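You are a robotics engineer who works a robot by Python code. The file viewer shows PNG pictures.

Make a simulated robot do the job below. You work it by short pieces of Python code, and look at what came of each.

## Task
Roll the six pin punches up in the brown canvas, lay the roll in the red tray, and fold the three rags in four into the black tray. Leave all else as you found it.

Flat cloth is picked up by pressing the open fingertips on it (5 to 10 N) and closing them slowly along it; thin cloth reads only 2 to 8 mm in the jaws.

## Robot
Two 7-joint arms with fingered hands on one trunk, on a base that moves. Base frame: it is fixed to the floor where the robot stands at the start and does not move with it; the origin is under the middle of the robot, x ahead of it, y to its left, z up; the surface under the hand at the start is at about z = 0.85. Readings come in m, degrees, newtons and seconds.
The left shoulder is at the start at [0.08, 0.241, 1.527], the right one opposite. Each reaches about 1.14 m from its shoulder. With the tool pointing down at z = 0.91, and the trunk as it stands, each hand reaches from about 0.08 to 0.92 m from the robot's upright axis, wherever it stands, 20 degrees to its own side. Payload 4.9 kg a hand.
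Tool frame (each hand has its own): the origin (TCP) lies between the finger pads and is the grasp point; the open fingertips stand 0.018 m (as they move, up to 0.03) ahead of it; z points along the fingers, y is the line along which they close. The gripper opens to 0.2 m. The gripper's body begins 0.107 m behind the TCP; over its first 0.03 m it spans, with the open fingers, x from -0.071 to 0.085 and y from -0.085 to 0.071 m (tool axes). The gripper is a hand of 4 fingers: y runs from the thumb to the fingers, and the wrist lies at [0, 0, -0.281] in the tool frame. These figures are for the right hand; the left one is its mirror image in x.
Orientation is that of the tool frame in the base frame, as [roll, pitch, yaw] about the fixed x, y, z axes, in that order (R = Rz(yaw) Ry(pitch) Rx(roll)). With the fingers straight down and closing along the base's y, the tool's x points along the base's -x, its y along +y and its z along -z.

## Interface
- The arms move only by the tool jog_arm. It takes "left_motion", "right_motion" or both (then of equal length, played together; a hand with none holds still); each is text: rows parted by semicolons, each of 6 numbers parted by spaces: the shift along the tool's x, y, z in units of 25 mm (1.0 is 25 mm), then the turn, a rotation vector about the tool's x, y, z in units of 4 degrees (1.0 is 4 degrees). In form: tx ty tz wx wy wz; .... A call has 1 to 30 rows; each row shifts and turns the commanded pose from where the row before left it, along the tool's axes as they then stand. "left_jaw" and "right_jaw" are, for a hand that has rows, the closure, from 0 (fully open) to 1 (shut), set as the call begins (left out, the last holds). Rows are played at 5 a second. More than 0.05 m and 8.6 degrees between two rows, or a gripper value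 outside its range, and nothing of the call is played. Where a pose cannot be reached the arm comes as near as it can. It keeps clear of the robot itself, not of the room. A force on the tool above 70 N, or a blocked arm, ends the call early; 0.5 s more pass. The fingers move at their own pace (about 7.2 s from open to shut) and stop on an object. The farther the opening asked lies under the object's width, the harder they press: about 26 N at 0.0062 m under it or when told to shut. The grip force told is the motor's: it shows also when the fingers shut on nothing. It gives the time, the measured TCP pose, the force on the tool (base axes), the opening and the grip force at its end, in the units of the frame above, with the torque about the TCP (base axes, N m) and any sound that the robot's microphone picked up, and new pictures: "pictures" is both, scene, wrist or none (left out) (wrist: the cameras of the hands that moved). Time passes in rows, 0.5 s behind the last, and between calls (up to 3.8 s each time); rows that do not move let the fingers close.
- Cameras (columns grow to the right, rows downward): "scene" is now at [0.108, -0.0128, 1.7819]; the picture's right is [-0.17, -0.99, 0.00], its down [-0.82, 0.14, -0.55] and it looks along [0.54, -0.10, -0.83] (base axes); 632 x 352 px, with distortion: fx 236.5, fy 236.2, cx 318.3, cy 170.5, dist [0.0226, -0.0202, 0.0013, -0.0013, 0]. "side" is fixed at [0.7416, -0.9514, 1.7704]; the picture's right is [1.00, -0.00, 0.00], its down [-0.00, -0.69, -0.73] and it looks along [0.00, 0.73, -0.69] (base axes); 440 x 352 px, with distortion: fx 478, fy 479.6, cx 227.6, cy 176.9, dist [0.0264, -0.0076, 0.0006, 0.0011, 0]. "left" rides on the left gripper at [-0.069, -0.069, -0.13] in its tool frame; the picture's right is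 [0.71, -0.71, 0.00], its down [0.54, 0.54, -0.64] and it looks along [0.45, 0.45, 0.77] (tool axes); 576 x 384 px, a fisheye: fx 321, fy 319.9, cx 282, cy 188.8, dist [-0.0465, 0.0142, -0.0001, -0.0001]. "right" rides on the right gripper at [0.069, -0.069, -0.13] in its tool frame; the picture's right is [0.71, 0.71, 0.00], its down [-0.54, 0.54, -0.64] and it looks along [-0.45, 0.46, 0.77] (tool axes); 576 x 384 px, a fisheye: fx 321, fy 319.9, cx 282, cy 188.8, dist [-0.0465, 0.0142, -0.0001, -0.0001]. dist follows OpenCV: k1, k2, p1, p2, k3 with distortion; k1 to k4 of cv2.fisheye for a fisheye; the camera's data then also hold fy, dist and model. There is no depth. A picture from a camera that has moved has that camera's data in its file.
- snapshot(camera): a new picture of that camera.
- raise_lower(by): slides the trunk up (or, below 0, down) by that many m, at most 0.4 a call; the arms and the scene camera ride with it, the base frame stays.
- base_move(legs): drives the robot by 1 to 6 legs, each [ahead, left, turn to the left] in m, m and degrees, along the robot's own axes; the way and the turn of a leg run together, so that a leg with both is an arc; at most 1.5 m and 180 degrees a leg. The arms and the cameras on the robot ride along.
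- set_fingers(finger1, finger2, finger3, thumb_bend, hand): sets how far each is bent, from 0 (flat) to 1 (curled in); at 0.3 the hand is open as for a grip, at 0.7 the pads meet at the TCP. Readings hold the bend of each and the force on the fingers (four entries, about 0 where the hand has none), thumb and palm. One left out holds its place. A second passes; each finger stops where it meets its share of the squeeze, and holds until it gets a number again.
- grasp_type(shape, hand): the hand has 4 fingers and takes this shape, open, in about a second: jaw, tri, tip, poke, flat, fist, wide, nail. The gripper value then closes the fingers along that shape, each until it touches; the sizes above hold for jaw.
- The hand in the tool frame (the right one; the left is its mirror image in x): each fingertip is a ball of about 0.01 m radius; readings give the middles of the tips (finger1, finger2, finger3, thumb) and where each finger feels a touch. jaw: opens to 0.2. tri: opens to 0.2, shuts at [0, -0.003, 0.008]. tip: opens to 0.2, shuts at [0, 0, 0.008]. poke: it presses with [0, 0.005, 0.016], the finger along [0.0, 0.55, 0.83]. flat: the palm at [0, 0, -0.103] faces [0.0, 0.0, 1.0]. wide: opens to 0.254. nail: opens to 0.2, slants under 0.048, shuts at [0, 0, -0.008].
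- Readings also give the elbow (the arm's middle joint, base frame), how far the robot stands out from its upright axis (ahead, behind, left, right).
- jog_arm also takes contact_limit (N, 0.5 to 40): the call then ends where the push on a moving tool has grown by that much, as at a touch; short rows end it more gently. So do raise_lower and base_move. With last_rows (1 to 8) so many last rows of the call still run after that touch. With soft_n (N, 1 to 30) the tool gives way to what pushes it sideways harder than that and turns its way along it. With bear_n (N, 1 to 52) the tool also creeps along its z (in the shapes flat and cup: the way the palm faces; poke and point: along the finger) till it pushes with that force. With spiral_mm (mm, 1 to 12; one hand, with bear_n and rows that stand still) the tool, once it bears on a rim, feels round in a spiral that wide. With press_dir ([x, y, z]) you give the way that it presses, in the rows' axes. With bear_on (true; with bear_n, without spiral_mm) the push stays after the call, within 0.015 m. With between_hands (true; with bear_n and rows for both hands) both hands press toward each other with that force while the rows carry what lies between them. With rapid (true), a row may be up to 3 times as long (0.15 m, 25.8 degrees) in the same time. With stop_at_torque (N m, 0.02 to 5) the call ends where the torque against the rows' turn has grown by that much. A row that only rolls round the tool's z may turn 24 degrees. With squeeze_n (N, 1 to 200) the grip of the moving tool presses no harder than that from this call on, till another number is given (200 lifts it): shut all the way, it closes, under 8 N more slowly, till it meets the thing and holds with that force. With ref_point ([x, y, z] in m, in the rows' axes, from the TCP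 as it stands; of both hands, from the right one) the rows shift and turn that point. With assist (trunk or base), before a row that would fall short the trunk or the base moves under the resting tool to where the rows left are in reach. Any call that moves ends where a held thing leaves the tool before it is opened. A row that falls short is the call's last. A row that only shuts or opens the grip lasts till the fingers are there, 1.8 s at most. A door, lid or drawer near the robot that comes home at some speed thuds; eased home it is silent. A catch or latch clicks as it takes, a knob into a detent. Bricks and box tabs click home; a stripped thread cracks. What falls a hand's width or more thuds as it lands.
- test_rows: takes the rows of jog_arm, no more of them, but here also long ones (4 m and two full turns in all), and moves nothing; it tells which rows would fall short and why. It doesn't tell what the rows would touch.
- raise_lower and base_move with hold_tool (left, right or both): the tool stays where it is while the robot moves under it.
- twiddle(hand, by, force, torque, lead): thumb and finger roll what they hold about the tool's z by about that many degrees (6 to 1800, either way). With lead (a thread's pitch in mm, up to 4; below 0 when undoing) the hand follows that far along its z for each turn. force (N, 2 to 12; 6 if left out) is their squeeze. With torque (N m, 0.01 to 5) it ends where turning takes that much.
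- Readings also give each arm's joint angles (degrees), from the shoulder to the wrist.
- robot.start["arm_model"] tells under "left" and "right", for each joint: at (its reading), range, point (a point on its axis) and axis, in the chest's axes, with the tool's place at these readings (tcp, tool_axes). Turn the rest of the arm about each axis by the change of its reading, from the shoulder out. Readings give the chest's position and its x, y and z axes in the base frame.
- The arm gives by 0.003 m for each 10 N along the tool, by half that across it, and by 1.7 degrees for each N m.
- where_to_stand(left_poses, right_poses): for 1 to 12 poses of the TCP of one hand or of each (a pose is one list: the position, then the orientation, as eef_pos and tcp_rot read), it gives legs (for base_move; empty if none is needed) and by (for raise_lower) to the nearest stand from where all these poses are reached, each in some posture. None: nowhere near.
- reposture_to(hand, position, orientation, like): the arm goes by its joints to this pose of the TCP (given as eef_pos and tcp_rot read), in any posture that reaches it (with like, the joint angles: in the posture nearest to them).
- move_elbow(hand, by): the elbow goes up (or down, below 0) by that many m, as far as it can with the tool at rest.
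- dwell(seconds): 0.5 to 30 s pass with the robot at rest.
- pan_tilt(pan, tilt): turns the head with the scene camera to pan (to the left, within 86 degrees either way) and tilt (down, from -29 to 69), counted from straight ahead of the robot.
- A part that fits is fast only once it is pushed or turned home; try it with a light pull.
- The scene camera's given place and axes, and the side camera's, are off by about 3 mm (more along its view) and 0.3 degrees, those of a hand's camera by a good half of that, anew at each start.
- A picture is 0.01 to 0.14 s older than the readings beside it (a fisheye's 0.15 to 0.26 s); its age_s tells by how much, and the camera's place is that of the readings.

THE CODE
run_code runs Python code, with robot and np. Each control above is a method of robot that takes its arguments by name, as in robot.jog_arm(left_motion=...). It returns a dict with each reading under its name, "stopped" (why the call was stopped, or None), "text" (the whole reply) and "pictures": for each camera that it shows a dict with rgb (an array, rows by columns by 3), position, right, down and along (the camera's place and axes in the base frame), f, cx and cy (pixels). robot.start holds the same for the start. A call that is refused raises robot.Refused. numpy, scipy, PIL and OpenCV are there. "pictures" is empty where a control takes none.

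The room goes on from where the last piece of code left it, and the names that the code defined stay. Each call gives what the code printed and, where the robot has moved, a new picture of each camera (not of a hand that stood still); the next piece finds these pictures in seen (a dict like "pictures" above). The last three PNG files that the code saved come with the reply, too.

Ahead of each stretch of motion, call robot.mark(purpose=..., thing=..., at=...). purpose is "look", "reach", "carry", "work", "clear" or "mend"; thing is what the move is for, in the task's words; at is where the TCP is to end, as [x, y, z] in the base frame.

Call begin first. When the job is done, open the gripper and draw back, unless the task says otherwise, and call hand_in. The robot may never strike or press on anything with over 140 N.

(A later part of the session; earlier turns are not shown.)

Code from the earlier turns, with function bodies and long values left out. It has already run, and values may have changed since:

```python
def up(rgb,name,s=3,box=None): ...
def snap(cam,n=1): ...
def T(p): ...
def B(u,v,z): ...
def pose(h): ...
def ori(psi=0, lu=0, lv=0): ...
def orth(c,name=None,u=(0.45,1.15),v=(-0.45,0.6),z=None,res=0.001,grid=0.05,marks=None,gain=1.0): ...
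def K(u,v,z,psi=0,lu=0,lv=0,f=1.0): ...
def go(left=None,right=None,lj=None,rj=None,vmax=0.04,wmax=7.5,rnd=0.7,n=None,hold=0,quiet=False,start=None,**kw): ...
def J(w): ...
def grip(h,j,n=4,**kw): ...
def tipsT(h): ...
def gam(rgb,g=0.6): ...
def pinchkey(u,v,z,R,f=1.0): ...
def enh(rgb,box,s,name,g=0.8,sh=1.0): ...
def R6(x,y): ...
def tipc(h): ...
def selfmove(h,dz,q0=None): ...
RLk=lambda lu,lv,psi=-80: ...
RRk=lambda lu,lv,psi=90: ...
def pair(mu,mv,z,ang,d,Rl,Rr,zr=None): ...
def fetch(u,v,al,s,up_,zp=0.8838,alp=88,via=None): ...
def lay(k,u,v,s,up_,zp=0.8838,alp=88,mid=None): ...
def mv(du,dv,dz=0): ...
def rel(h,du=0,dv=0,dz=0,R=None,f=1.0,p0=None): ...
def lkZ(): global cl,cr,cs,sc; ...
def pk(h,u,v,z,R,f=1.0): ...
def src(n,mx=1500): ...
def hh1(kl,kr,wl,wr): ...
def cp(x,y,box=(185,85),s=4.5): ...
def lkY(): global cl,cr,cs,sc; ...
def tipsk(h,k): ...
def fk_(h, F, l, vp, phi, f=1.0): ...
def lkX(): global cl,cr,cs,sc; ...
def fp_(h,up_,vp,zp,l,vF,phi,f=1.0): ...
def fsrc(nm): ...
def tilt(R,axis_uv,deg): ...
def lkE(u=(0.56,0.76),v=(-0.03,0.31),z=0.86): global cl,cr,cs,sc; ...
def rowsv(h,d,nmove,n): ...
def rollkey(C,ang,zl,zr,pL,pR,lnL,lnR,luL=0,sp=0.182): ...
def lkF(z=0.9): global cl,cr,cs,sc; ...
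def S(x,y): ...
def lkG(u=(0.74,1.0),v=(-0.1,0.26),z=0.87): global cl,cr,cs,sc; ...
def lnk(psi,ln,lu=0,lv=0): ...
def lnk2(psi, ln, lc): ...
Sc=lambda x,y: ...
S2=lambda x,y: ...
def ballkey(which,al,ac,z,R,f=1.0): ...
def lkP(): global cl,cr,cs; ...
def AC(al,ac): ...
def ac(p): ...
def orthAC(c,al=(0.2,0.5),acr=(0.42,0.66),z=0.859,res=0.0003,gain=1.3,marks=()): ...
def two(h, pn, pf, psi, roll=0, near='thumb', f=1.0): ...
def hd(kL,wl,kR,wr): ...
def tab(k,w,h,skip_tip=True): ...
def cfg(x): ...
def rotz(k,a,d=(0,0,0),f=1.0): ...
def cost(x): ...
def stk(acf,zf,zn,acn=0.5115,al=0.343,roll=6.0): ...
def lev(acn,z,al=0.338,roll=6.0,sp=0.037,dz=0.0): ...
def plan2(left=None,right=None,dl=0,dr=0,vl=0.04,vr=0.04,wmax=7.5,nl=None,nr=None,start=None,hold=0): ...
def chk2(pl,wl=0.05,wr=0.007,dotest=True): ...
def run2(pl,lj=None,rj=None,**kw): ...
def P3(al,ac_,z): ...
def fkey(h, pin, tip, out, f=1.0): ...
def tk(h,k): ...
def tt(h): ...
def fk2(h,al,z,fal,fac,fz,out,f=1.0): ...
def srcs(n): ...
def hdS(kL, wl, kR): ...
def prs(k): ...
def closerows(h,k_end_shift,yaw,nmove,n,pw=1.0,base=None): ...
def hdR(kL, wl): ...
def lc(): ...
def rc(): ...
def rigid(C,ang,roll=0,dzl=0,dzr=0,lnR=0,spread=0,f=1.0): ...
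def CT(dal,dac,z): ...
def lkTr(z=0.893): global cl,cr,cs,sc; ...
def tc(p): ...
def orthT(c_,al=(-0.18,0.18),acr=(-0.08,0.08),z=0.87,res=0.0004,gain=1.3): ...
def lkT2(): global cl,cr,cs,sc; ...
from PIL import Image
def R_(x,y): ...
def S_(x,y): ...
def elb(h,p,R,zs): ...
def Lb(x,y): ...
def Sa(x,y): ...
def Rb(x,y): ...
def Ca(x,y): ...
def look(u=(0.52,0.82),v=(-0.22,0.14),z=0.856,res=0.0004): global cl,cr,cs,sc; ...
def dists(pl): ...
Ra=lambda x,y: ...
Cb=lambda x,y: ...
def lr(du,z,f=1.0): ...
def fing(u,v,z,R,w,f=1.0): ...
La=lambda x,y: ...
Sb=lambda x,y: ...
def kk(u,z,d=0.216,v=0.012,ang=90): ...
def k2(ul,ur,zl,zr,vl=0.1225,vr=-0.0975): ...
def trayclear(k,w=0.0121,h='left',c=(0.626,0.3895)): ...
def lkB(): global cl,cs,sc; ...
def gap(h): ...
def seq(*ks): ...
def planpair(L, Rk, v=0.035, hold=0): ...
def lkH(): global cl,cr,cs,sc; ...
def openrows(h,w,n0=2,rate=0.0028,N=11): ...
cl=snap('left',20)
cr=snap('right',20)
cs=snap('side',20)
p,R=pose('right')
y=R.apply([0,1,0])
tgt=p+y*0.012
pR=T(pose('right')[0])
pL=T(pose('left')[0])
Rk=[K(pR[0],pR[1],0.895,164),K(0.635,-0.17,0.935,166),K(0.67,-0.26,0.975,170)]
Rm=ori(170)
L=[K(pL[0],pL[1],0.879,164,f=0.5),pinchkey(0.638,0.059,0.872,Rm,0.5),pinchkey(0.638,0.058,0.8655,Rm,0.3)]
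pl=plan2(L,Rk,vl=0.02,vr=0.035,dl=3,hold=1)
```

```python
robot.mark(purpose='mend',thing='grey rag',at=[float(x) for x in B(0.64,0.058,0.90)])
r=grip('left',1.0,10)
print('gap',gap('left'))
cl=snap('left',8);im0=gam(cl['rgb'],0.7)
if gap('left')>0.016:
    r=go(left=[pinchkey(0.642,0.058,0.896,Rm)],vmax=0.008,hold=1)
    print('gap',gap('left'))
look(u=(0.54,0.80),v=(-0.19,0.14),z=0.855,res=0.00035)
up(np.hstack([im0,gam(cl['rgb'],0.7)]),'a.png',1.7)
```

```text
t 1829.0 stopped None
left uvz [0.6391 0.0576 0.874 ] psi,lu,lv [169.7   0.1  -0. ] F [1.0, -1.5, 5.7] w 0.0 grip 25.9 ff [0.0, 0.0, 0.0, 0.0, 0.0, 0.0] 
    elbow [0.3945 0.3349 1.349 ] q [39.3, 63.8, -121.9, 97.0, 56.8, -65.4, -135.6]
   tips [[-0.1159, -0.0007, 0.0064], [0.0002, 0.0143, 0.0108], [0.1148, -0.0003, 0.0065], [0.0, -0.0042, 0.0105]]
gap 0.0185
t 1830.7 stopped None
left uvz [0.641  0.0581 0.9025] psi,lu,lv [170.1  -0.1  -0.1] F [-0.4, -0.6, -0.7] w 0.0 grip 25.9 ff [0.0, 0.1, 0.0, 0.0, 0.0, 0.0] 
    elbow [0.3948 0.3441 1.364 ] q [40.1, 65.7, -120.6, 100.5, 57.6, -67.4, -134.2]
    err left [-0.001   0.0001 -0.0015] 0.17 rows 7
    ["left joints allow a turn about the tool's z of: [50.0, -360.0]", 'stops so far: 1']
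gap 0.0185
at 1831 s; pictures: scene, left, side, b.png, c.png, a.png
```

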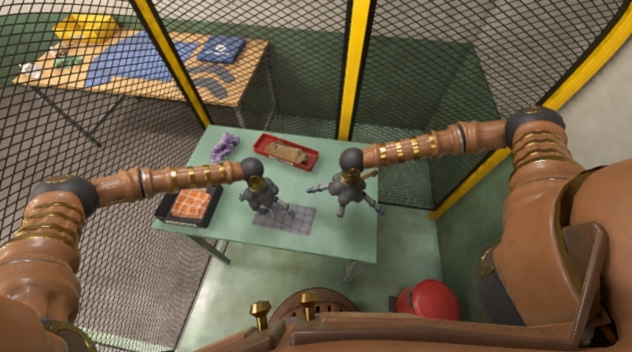

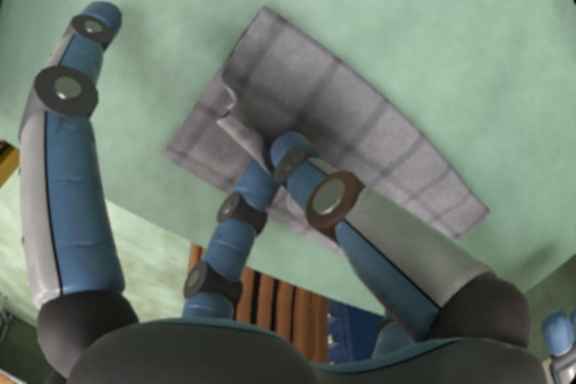

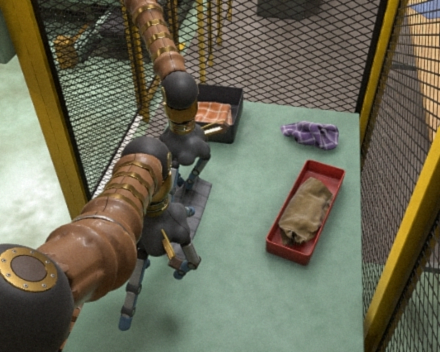

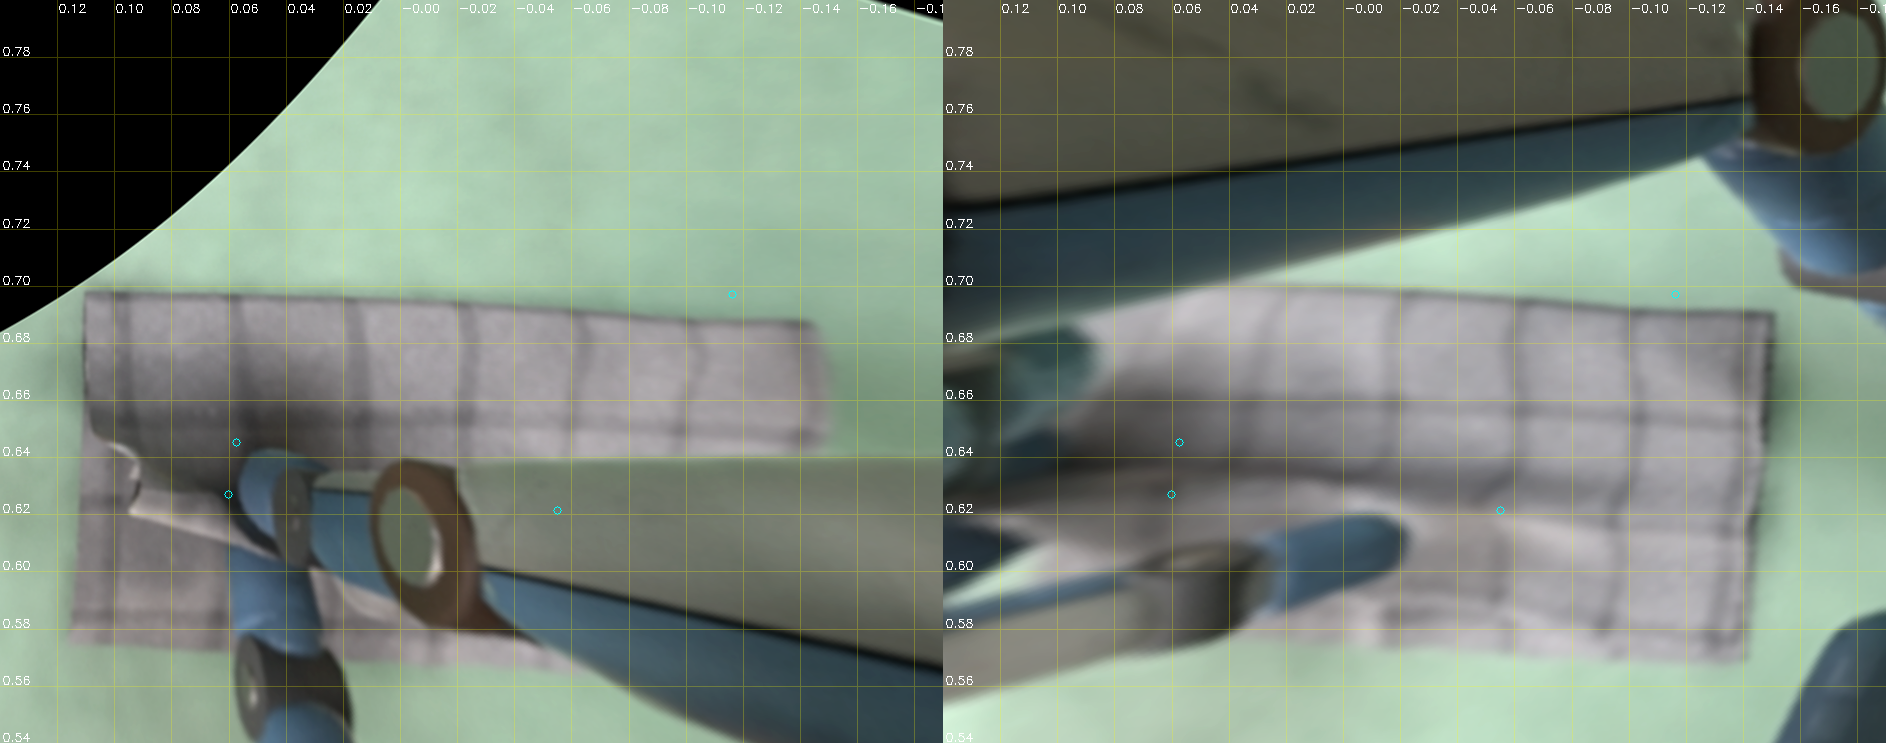

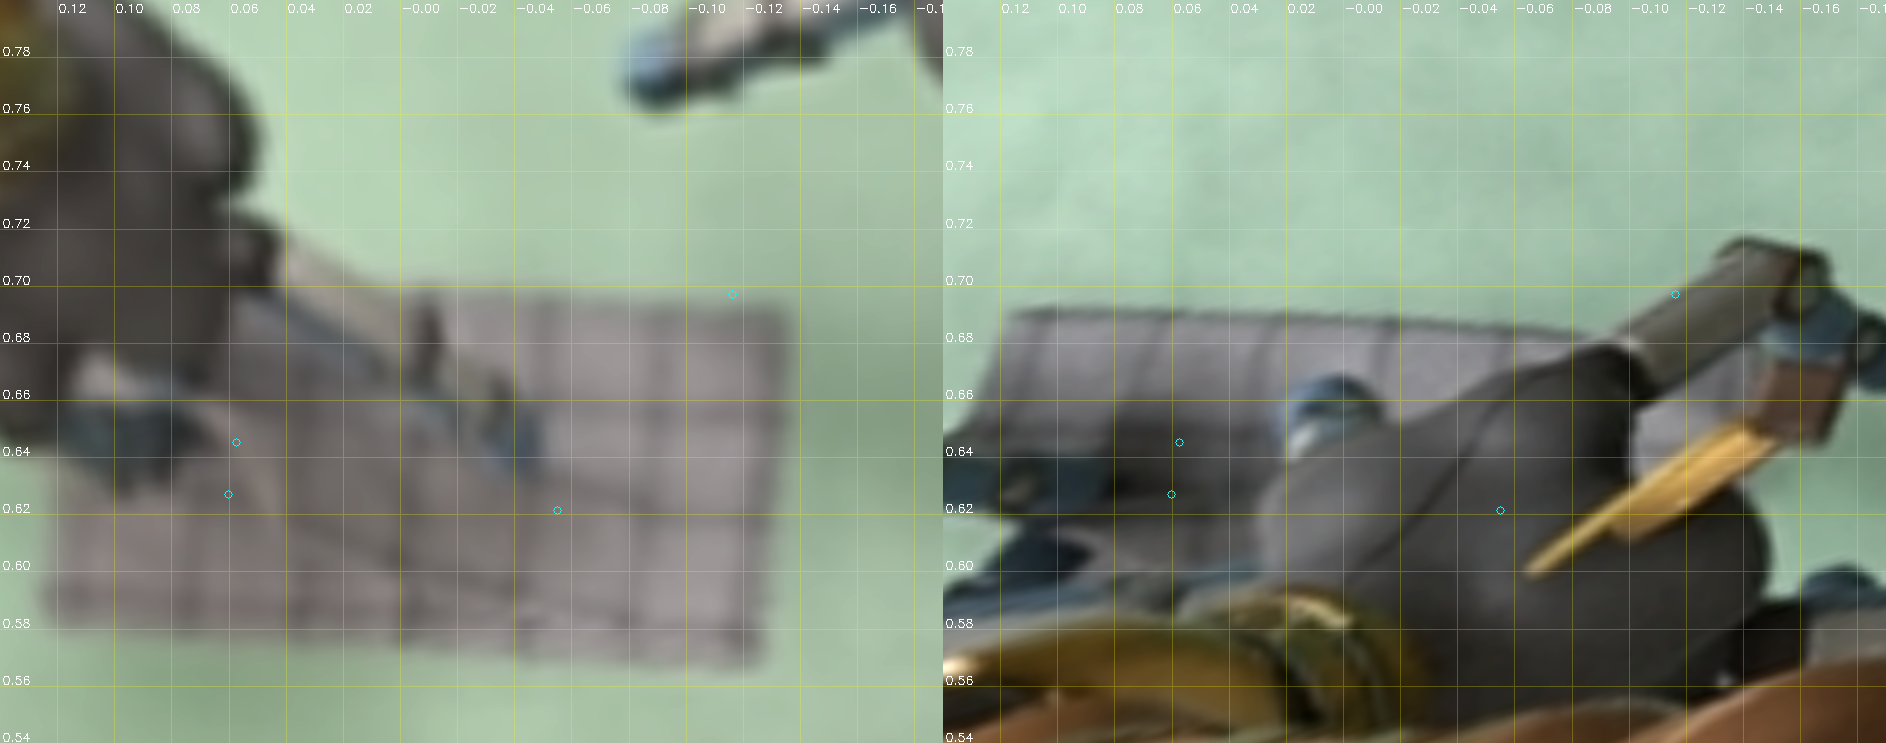

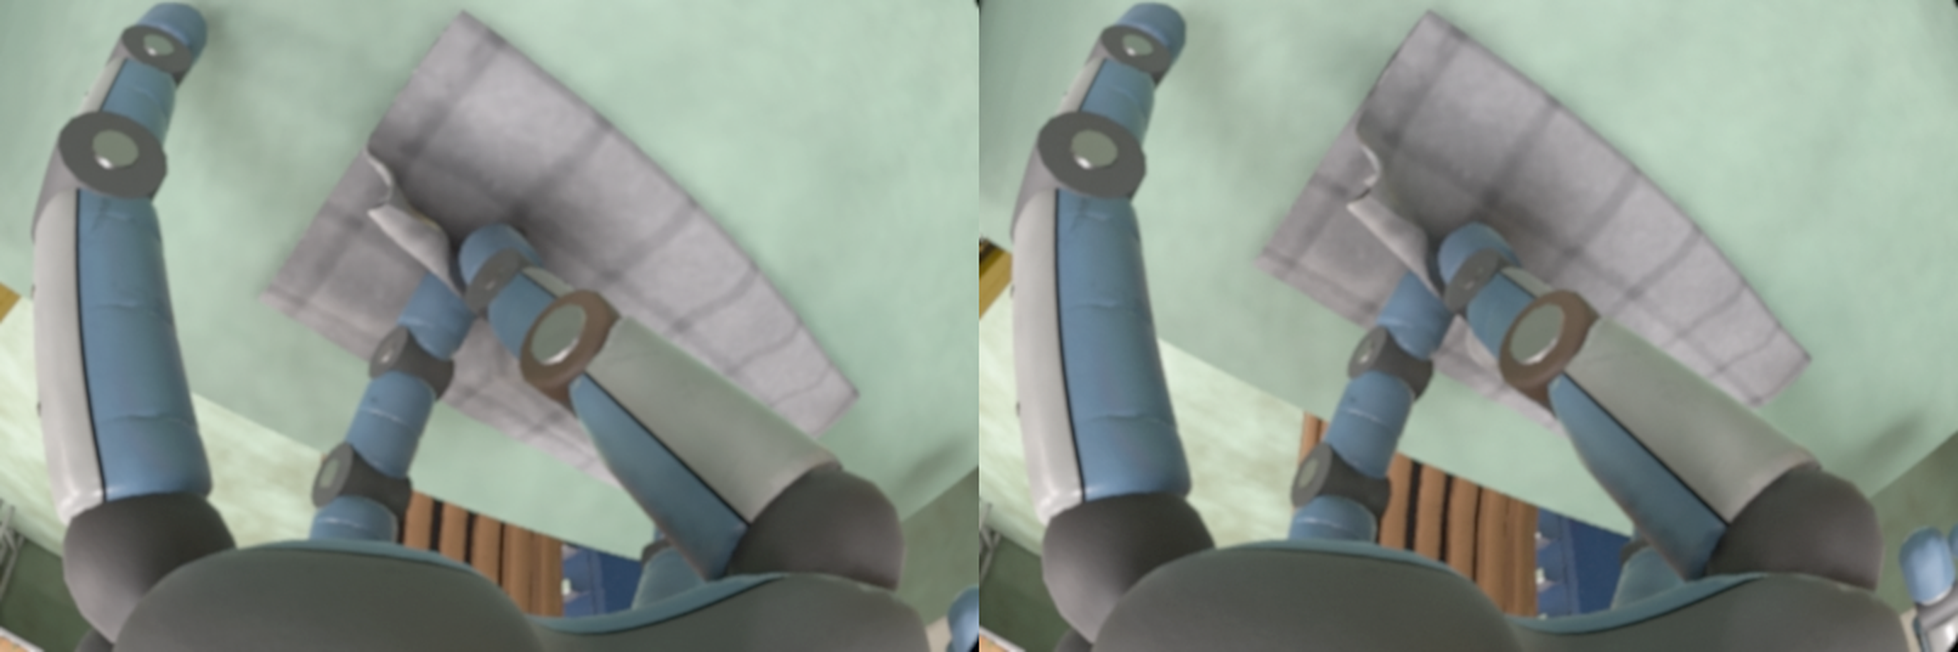

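```python
cl=snap('left',20);cr=snap('right',20);cs=snap('side',24);sc=snap('scene',40)
enh(cl['rgb'],(180,50,330,200),8,'a.png',g=0.7,sh=1.0)
a=enh(sc['rgb'],(245,188,300,233),18,None,g=0.6,sh=1.0);b=enh(cs['rgb'],(165,165,215,210),18,None,g=0.55,sh=1.0)
Image.fromarray(np.hstack([a,b])).save('b.png')
enh(cr['rgb'],(125,225,245,330),10,'c.png',g=0.65,sh=1.0)
```

```text
at 1831 s; pictures: a.png, b.png, c.png
```

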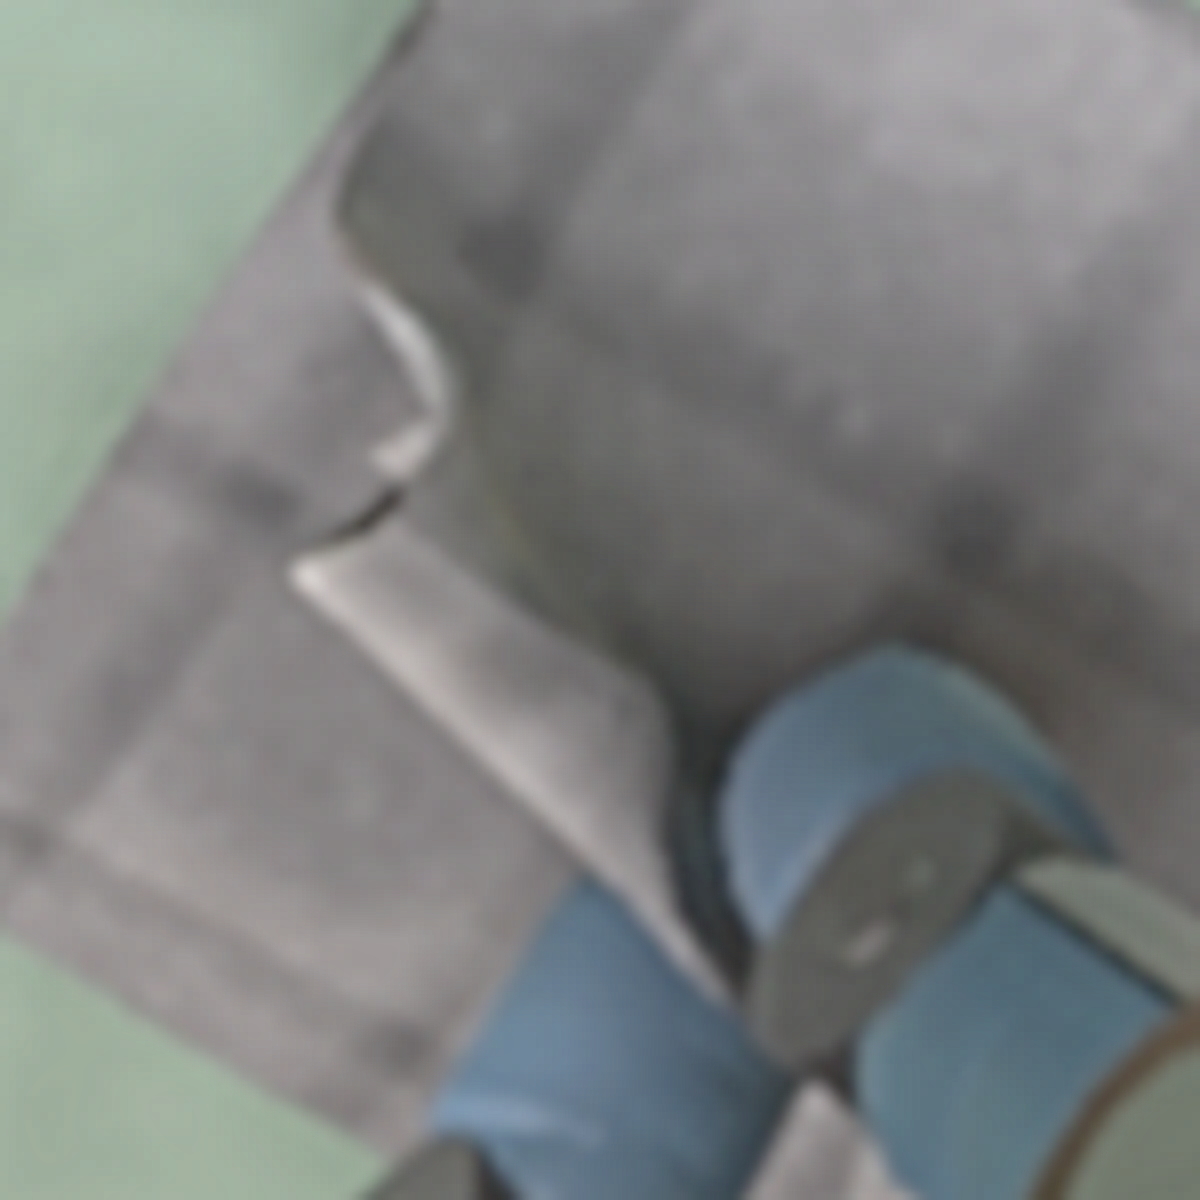

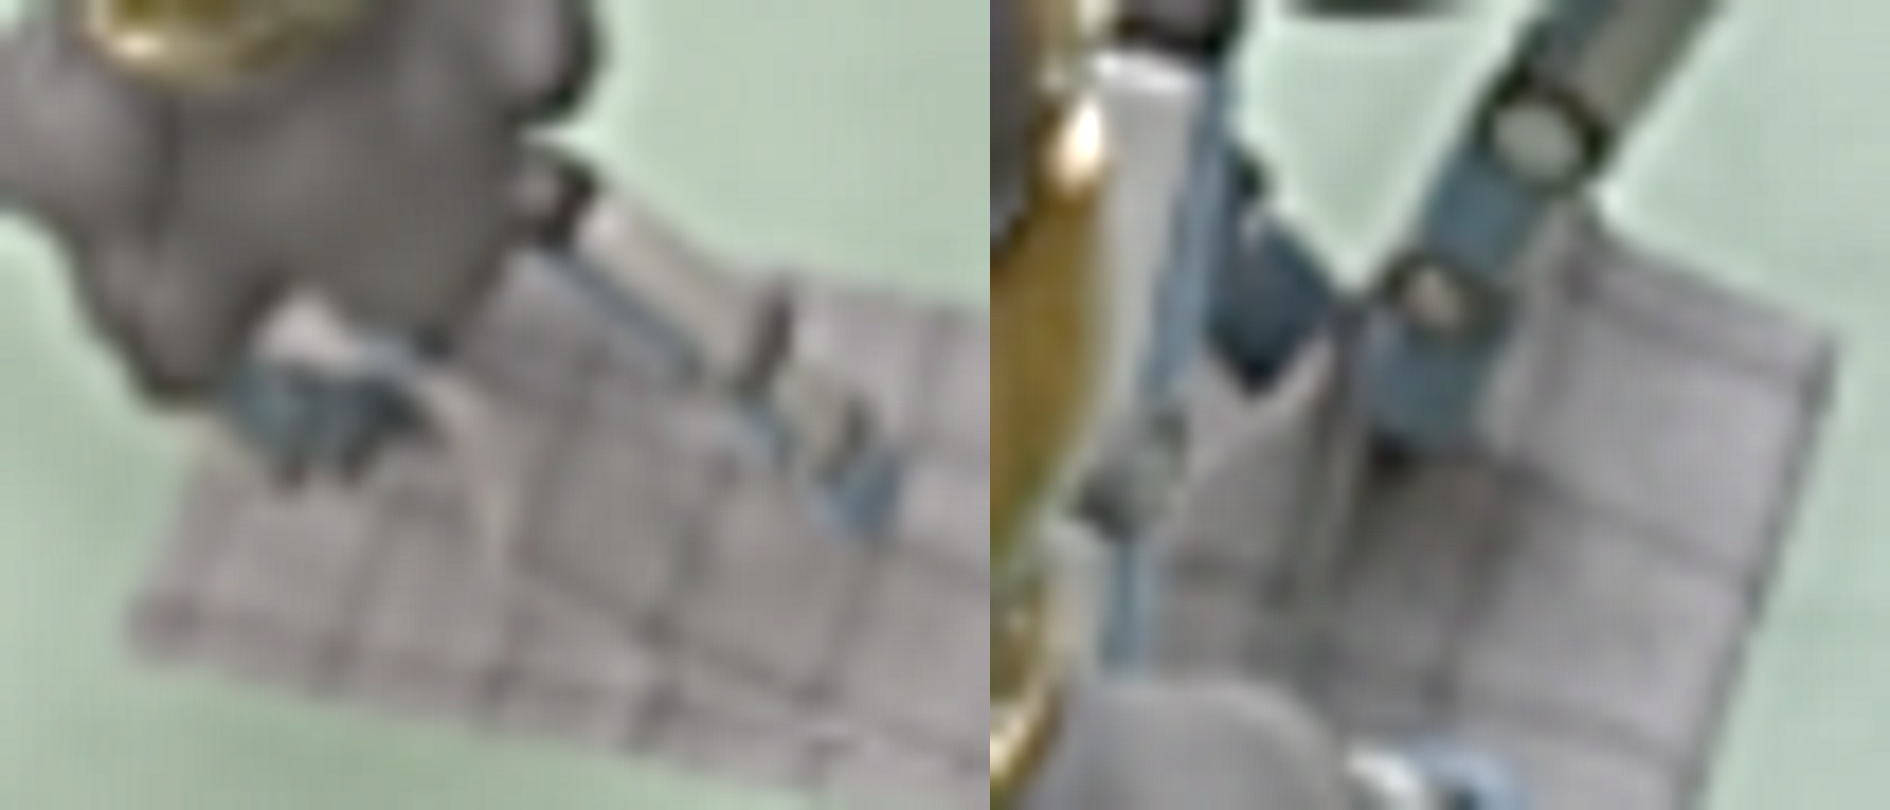

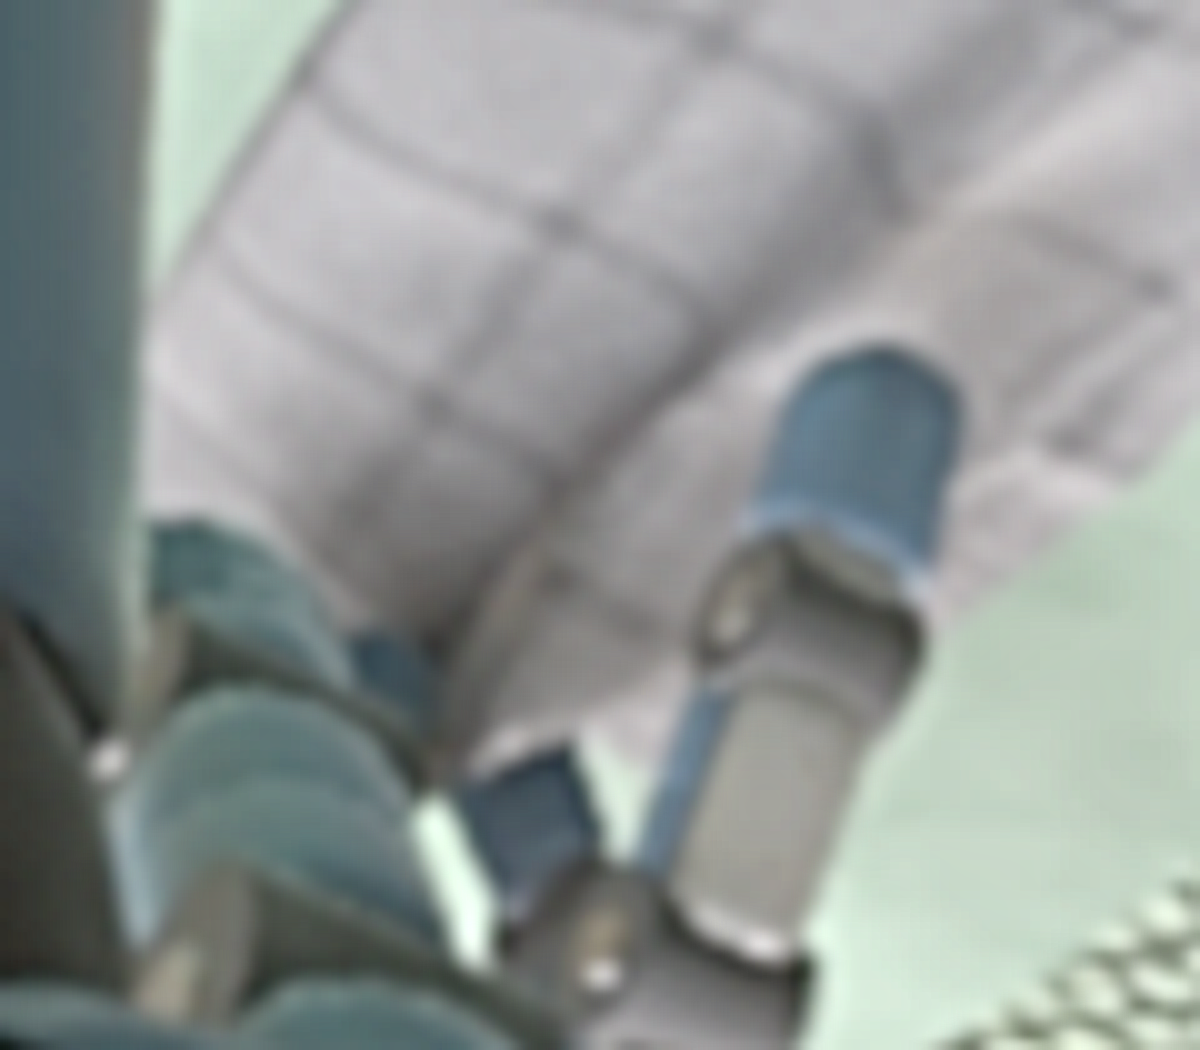

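```python
Rl=ori(172,30,0)
L=[pk('left',0.668,0.058,0.895,Rl)]
pl=plan2(L,None,vl=0.01,wmax=4,hold=1)
chk2(pl,wl=0.005,wr=0.053)
robot.mark(purpose='mend',thing='grey rag',at=[float(x) for x in L[-1][0]])
r=run2(pl)
print('gap',gap('left'))
def lkC():
    global cl,cr,cs,sc
    cl=snap('left',12);cr=snap('right',12);cs=snap('side',16);sc=snap('scene',30)
    enh(cl['rgb'],(140,20,400,280),4.6,'a.png',g=0.7,sh=0.8)
    a=enh(sc['rgb'],(245,188,300,233),18,None,g=0.6,sh=1.0);b=enh(cs['rgb'],(160,165,210,210),18,None,g=0.55,sh=1.0)
    Image.fromarray(np.hstack([a,b])).save('b.png')
    Image.fromarray(np.hstack([orth(c,None,u=(0.54,0.76),v=(-0.06,0.15),z=0.855,res=0.00025,gain=1.2,grid=0.02,marks=tipsT('left')) for c in (cl,sc)])).save('c.png')
lkC()
```

```text
hand-hand [79, 74, 69, 64, 59, 55, 52, 49, 47, 47, 47]
left black,red,table,lf,bf [ 76.5 111.9  25.5 352.5 256.8] [9 9 9 9 9]
   elbow v 0.219 0.338 q [  17.   63. -108.   60.   89.  -88. -159.]
every row is in reach
t 1833.5 stopped None
left uvz [0.6781 0.0584 0.9012] psi,lu,lv [172.2  29.9  -0.2] F [-0.2, -1.7, -0.1] w 0.0 grip 26.1 ff [0.0, 0.1, 0.0, 0.0, 0.0, 0.0] 
    elbow [0.4945 0.2261 1.354 ] q [18.3, 63.6, -109.6, 61.9, 89.5, -87.0, -157.9]
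    err left [ 0.0004  0.001  -0.0005] 0.33 rows 11
    ['stops so far: 1']
gap 0.0189
at 1834 s; pictures: scene, left, side, a.png, b.png, c.png
```

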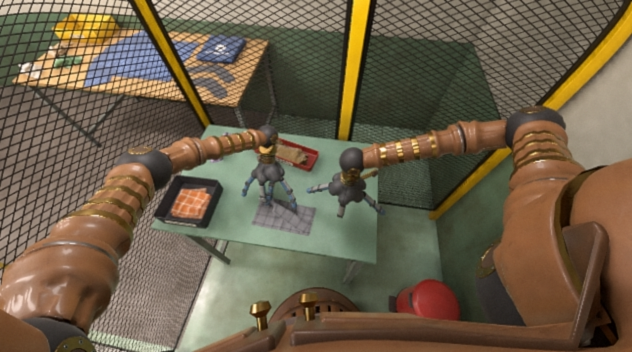

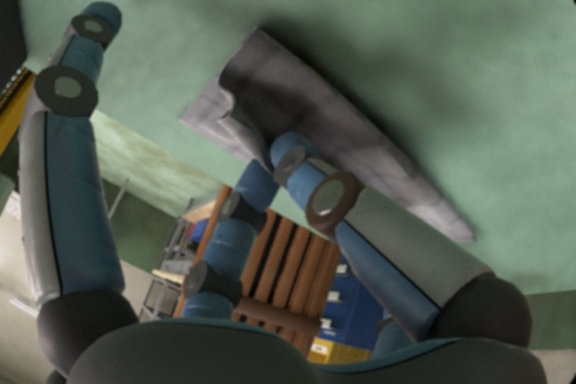

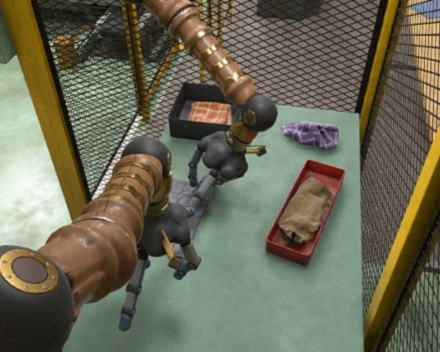

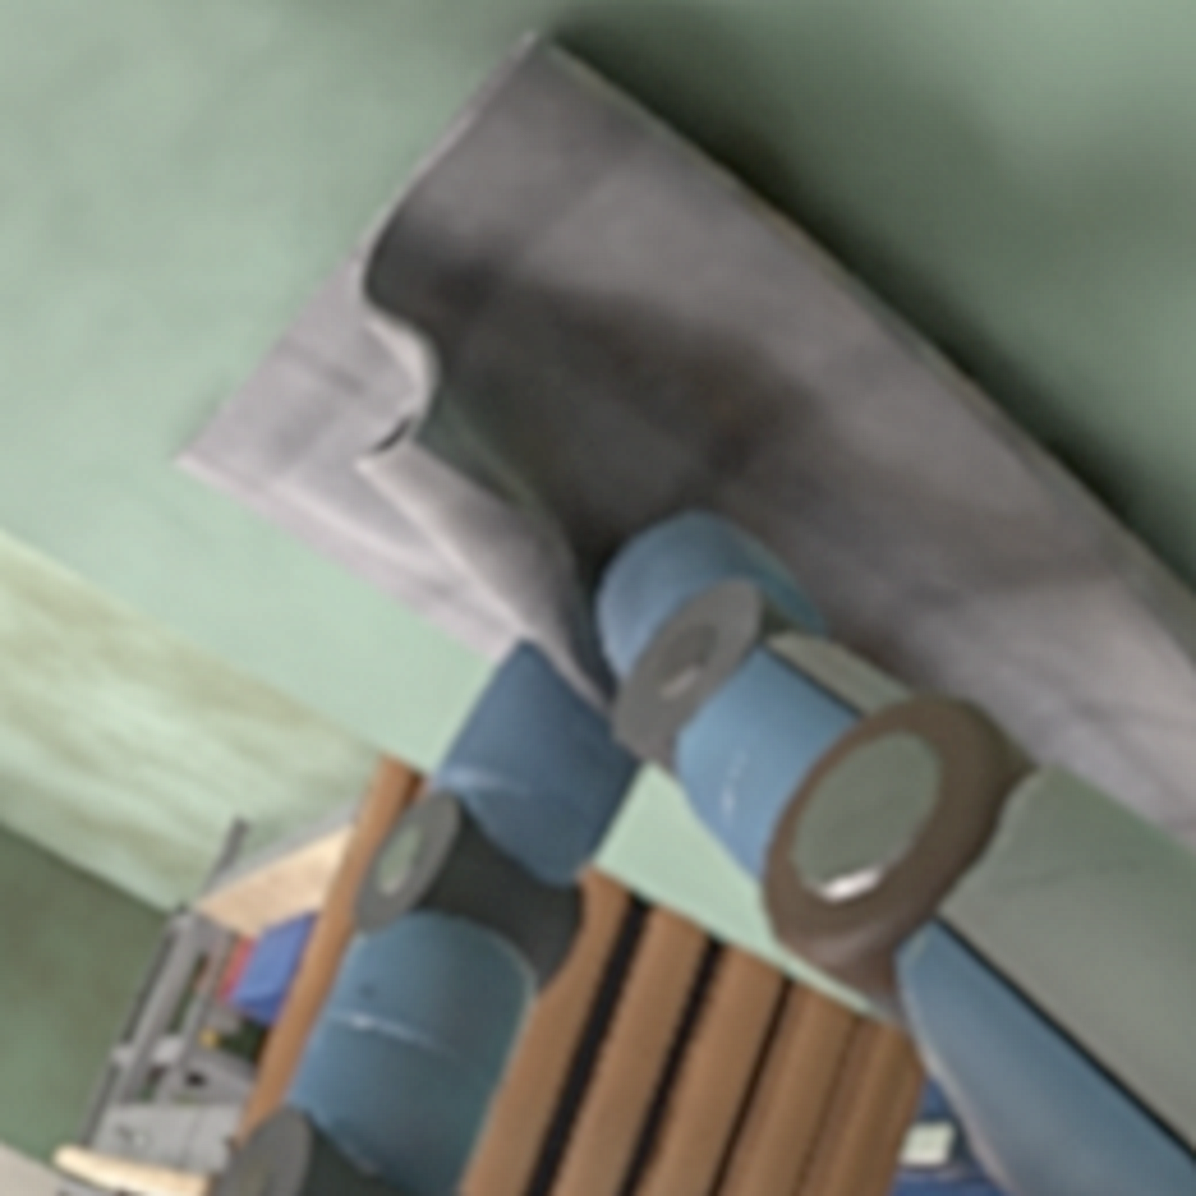

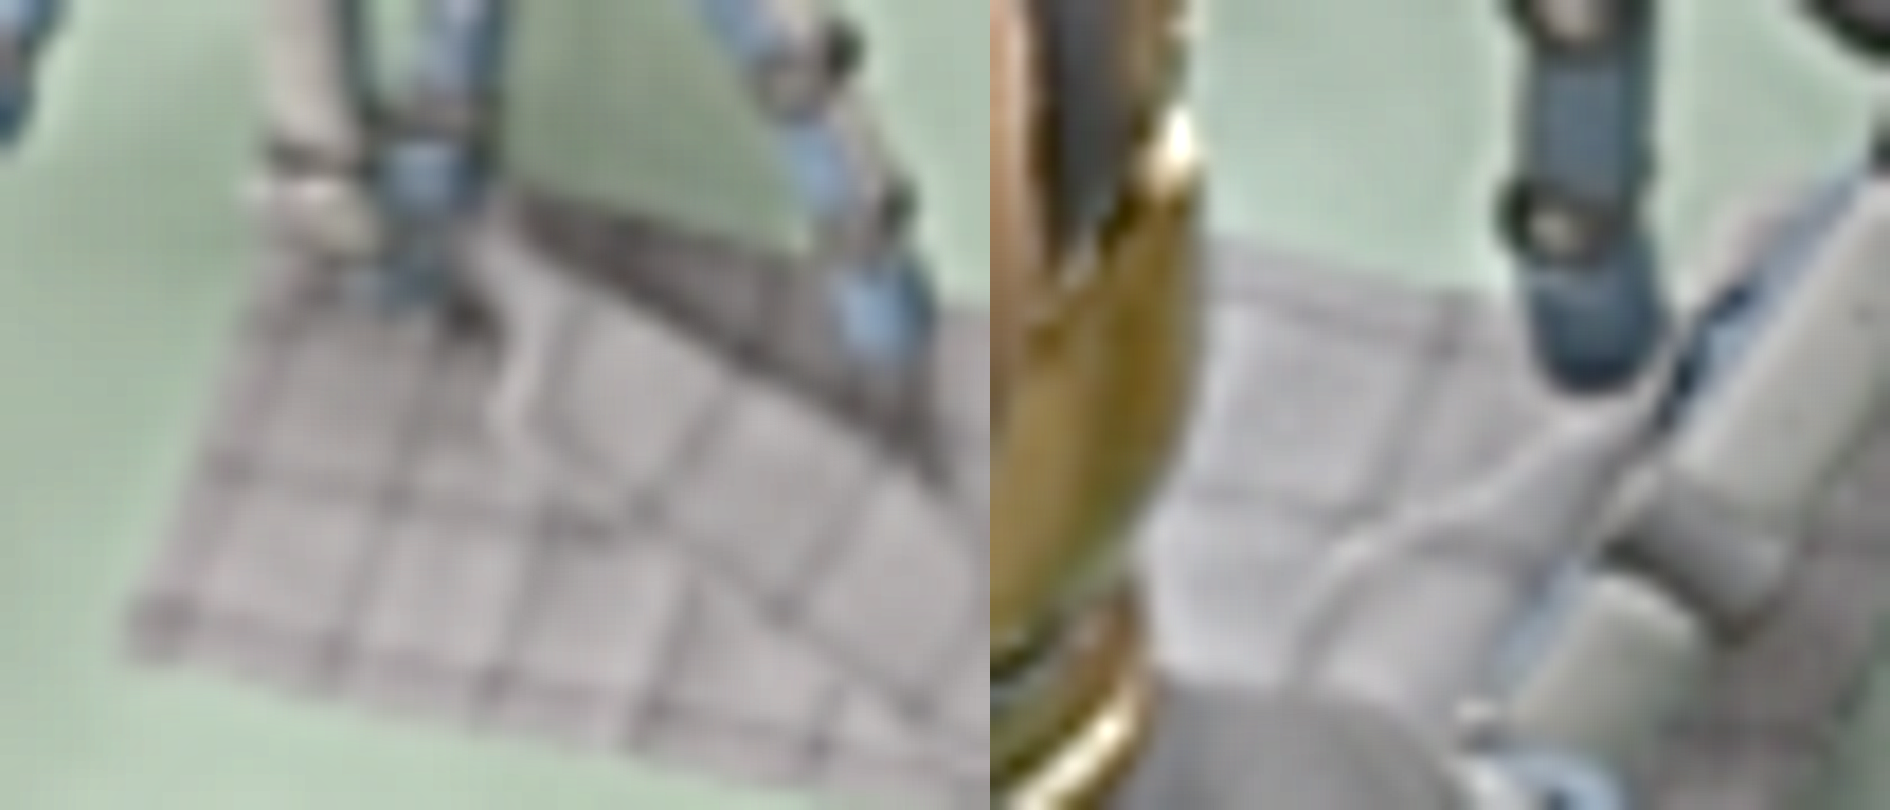

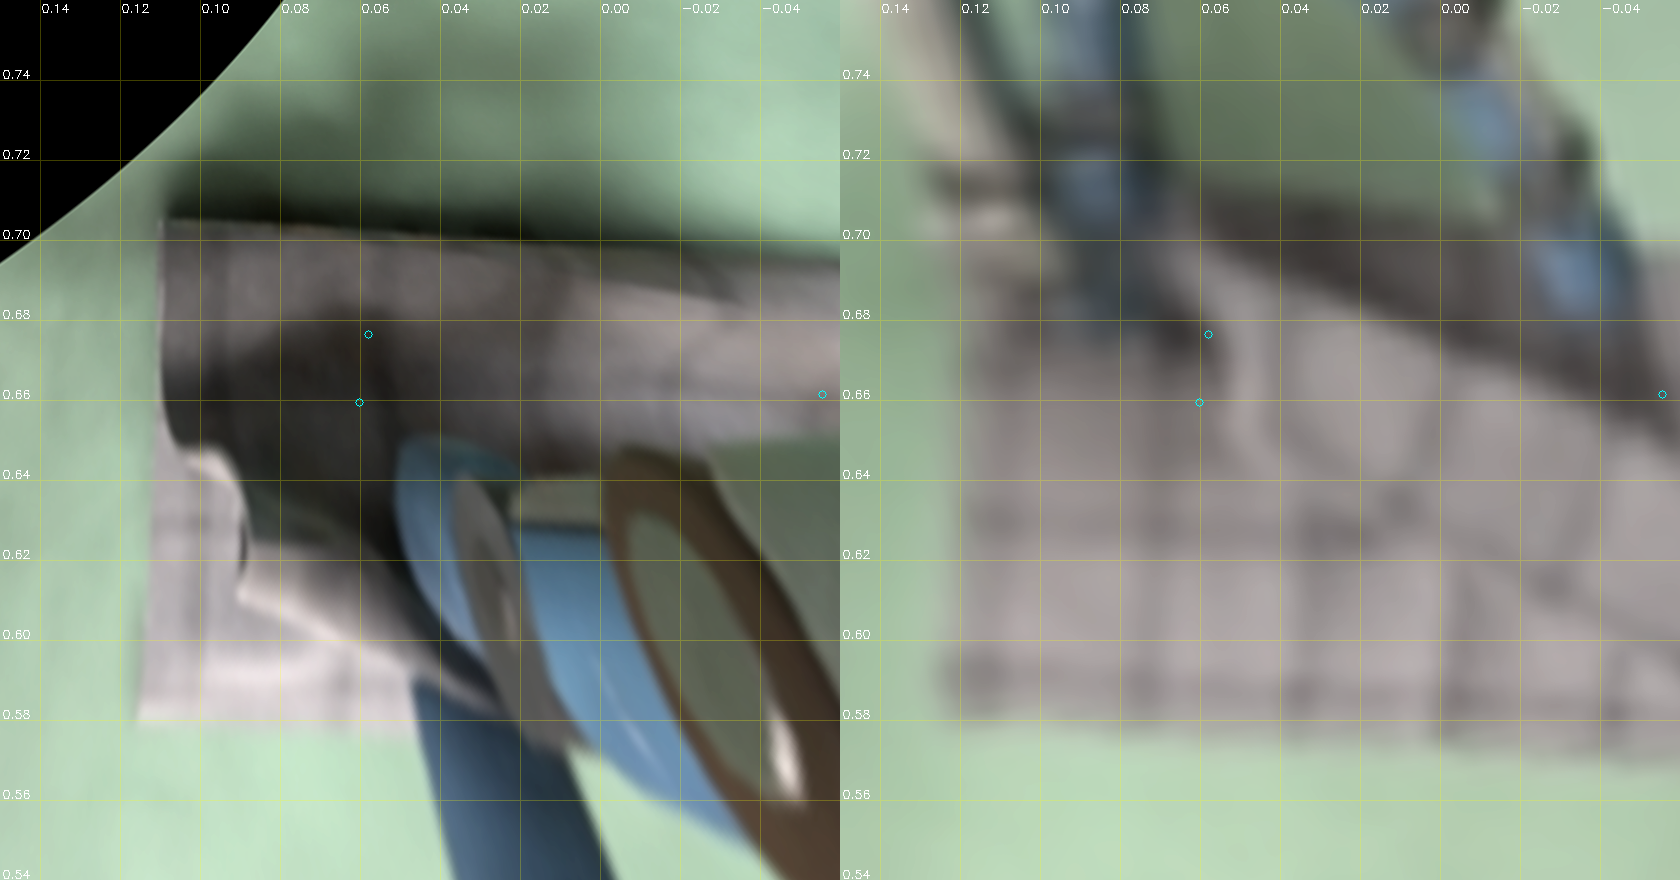

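```python
cl=snap('left',40);cr=snap('right',24)
enh(cl['rgb'],(200,70,280,160),14,'a.png',g=0.6,sh=1.5)
enh(cr['rgb'],(110,210,270,345),9,'b.png',g=0.65,sh=1.0)
```

```text
at 1834 s; pictures: a.png, b.png
```

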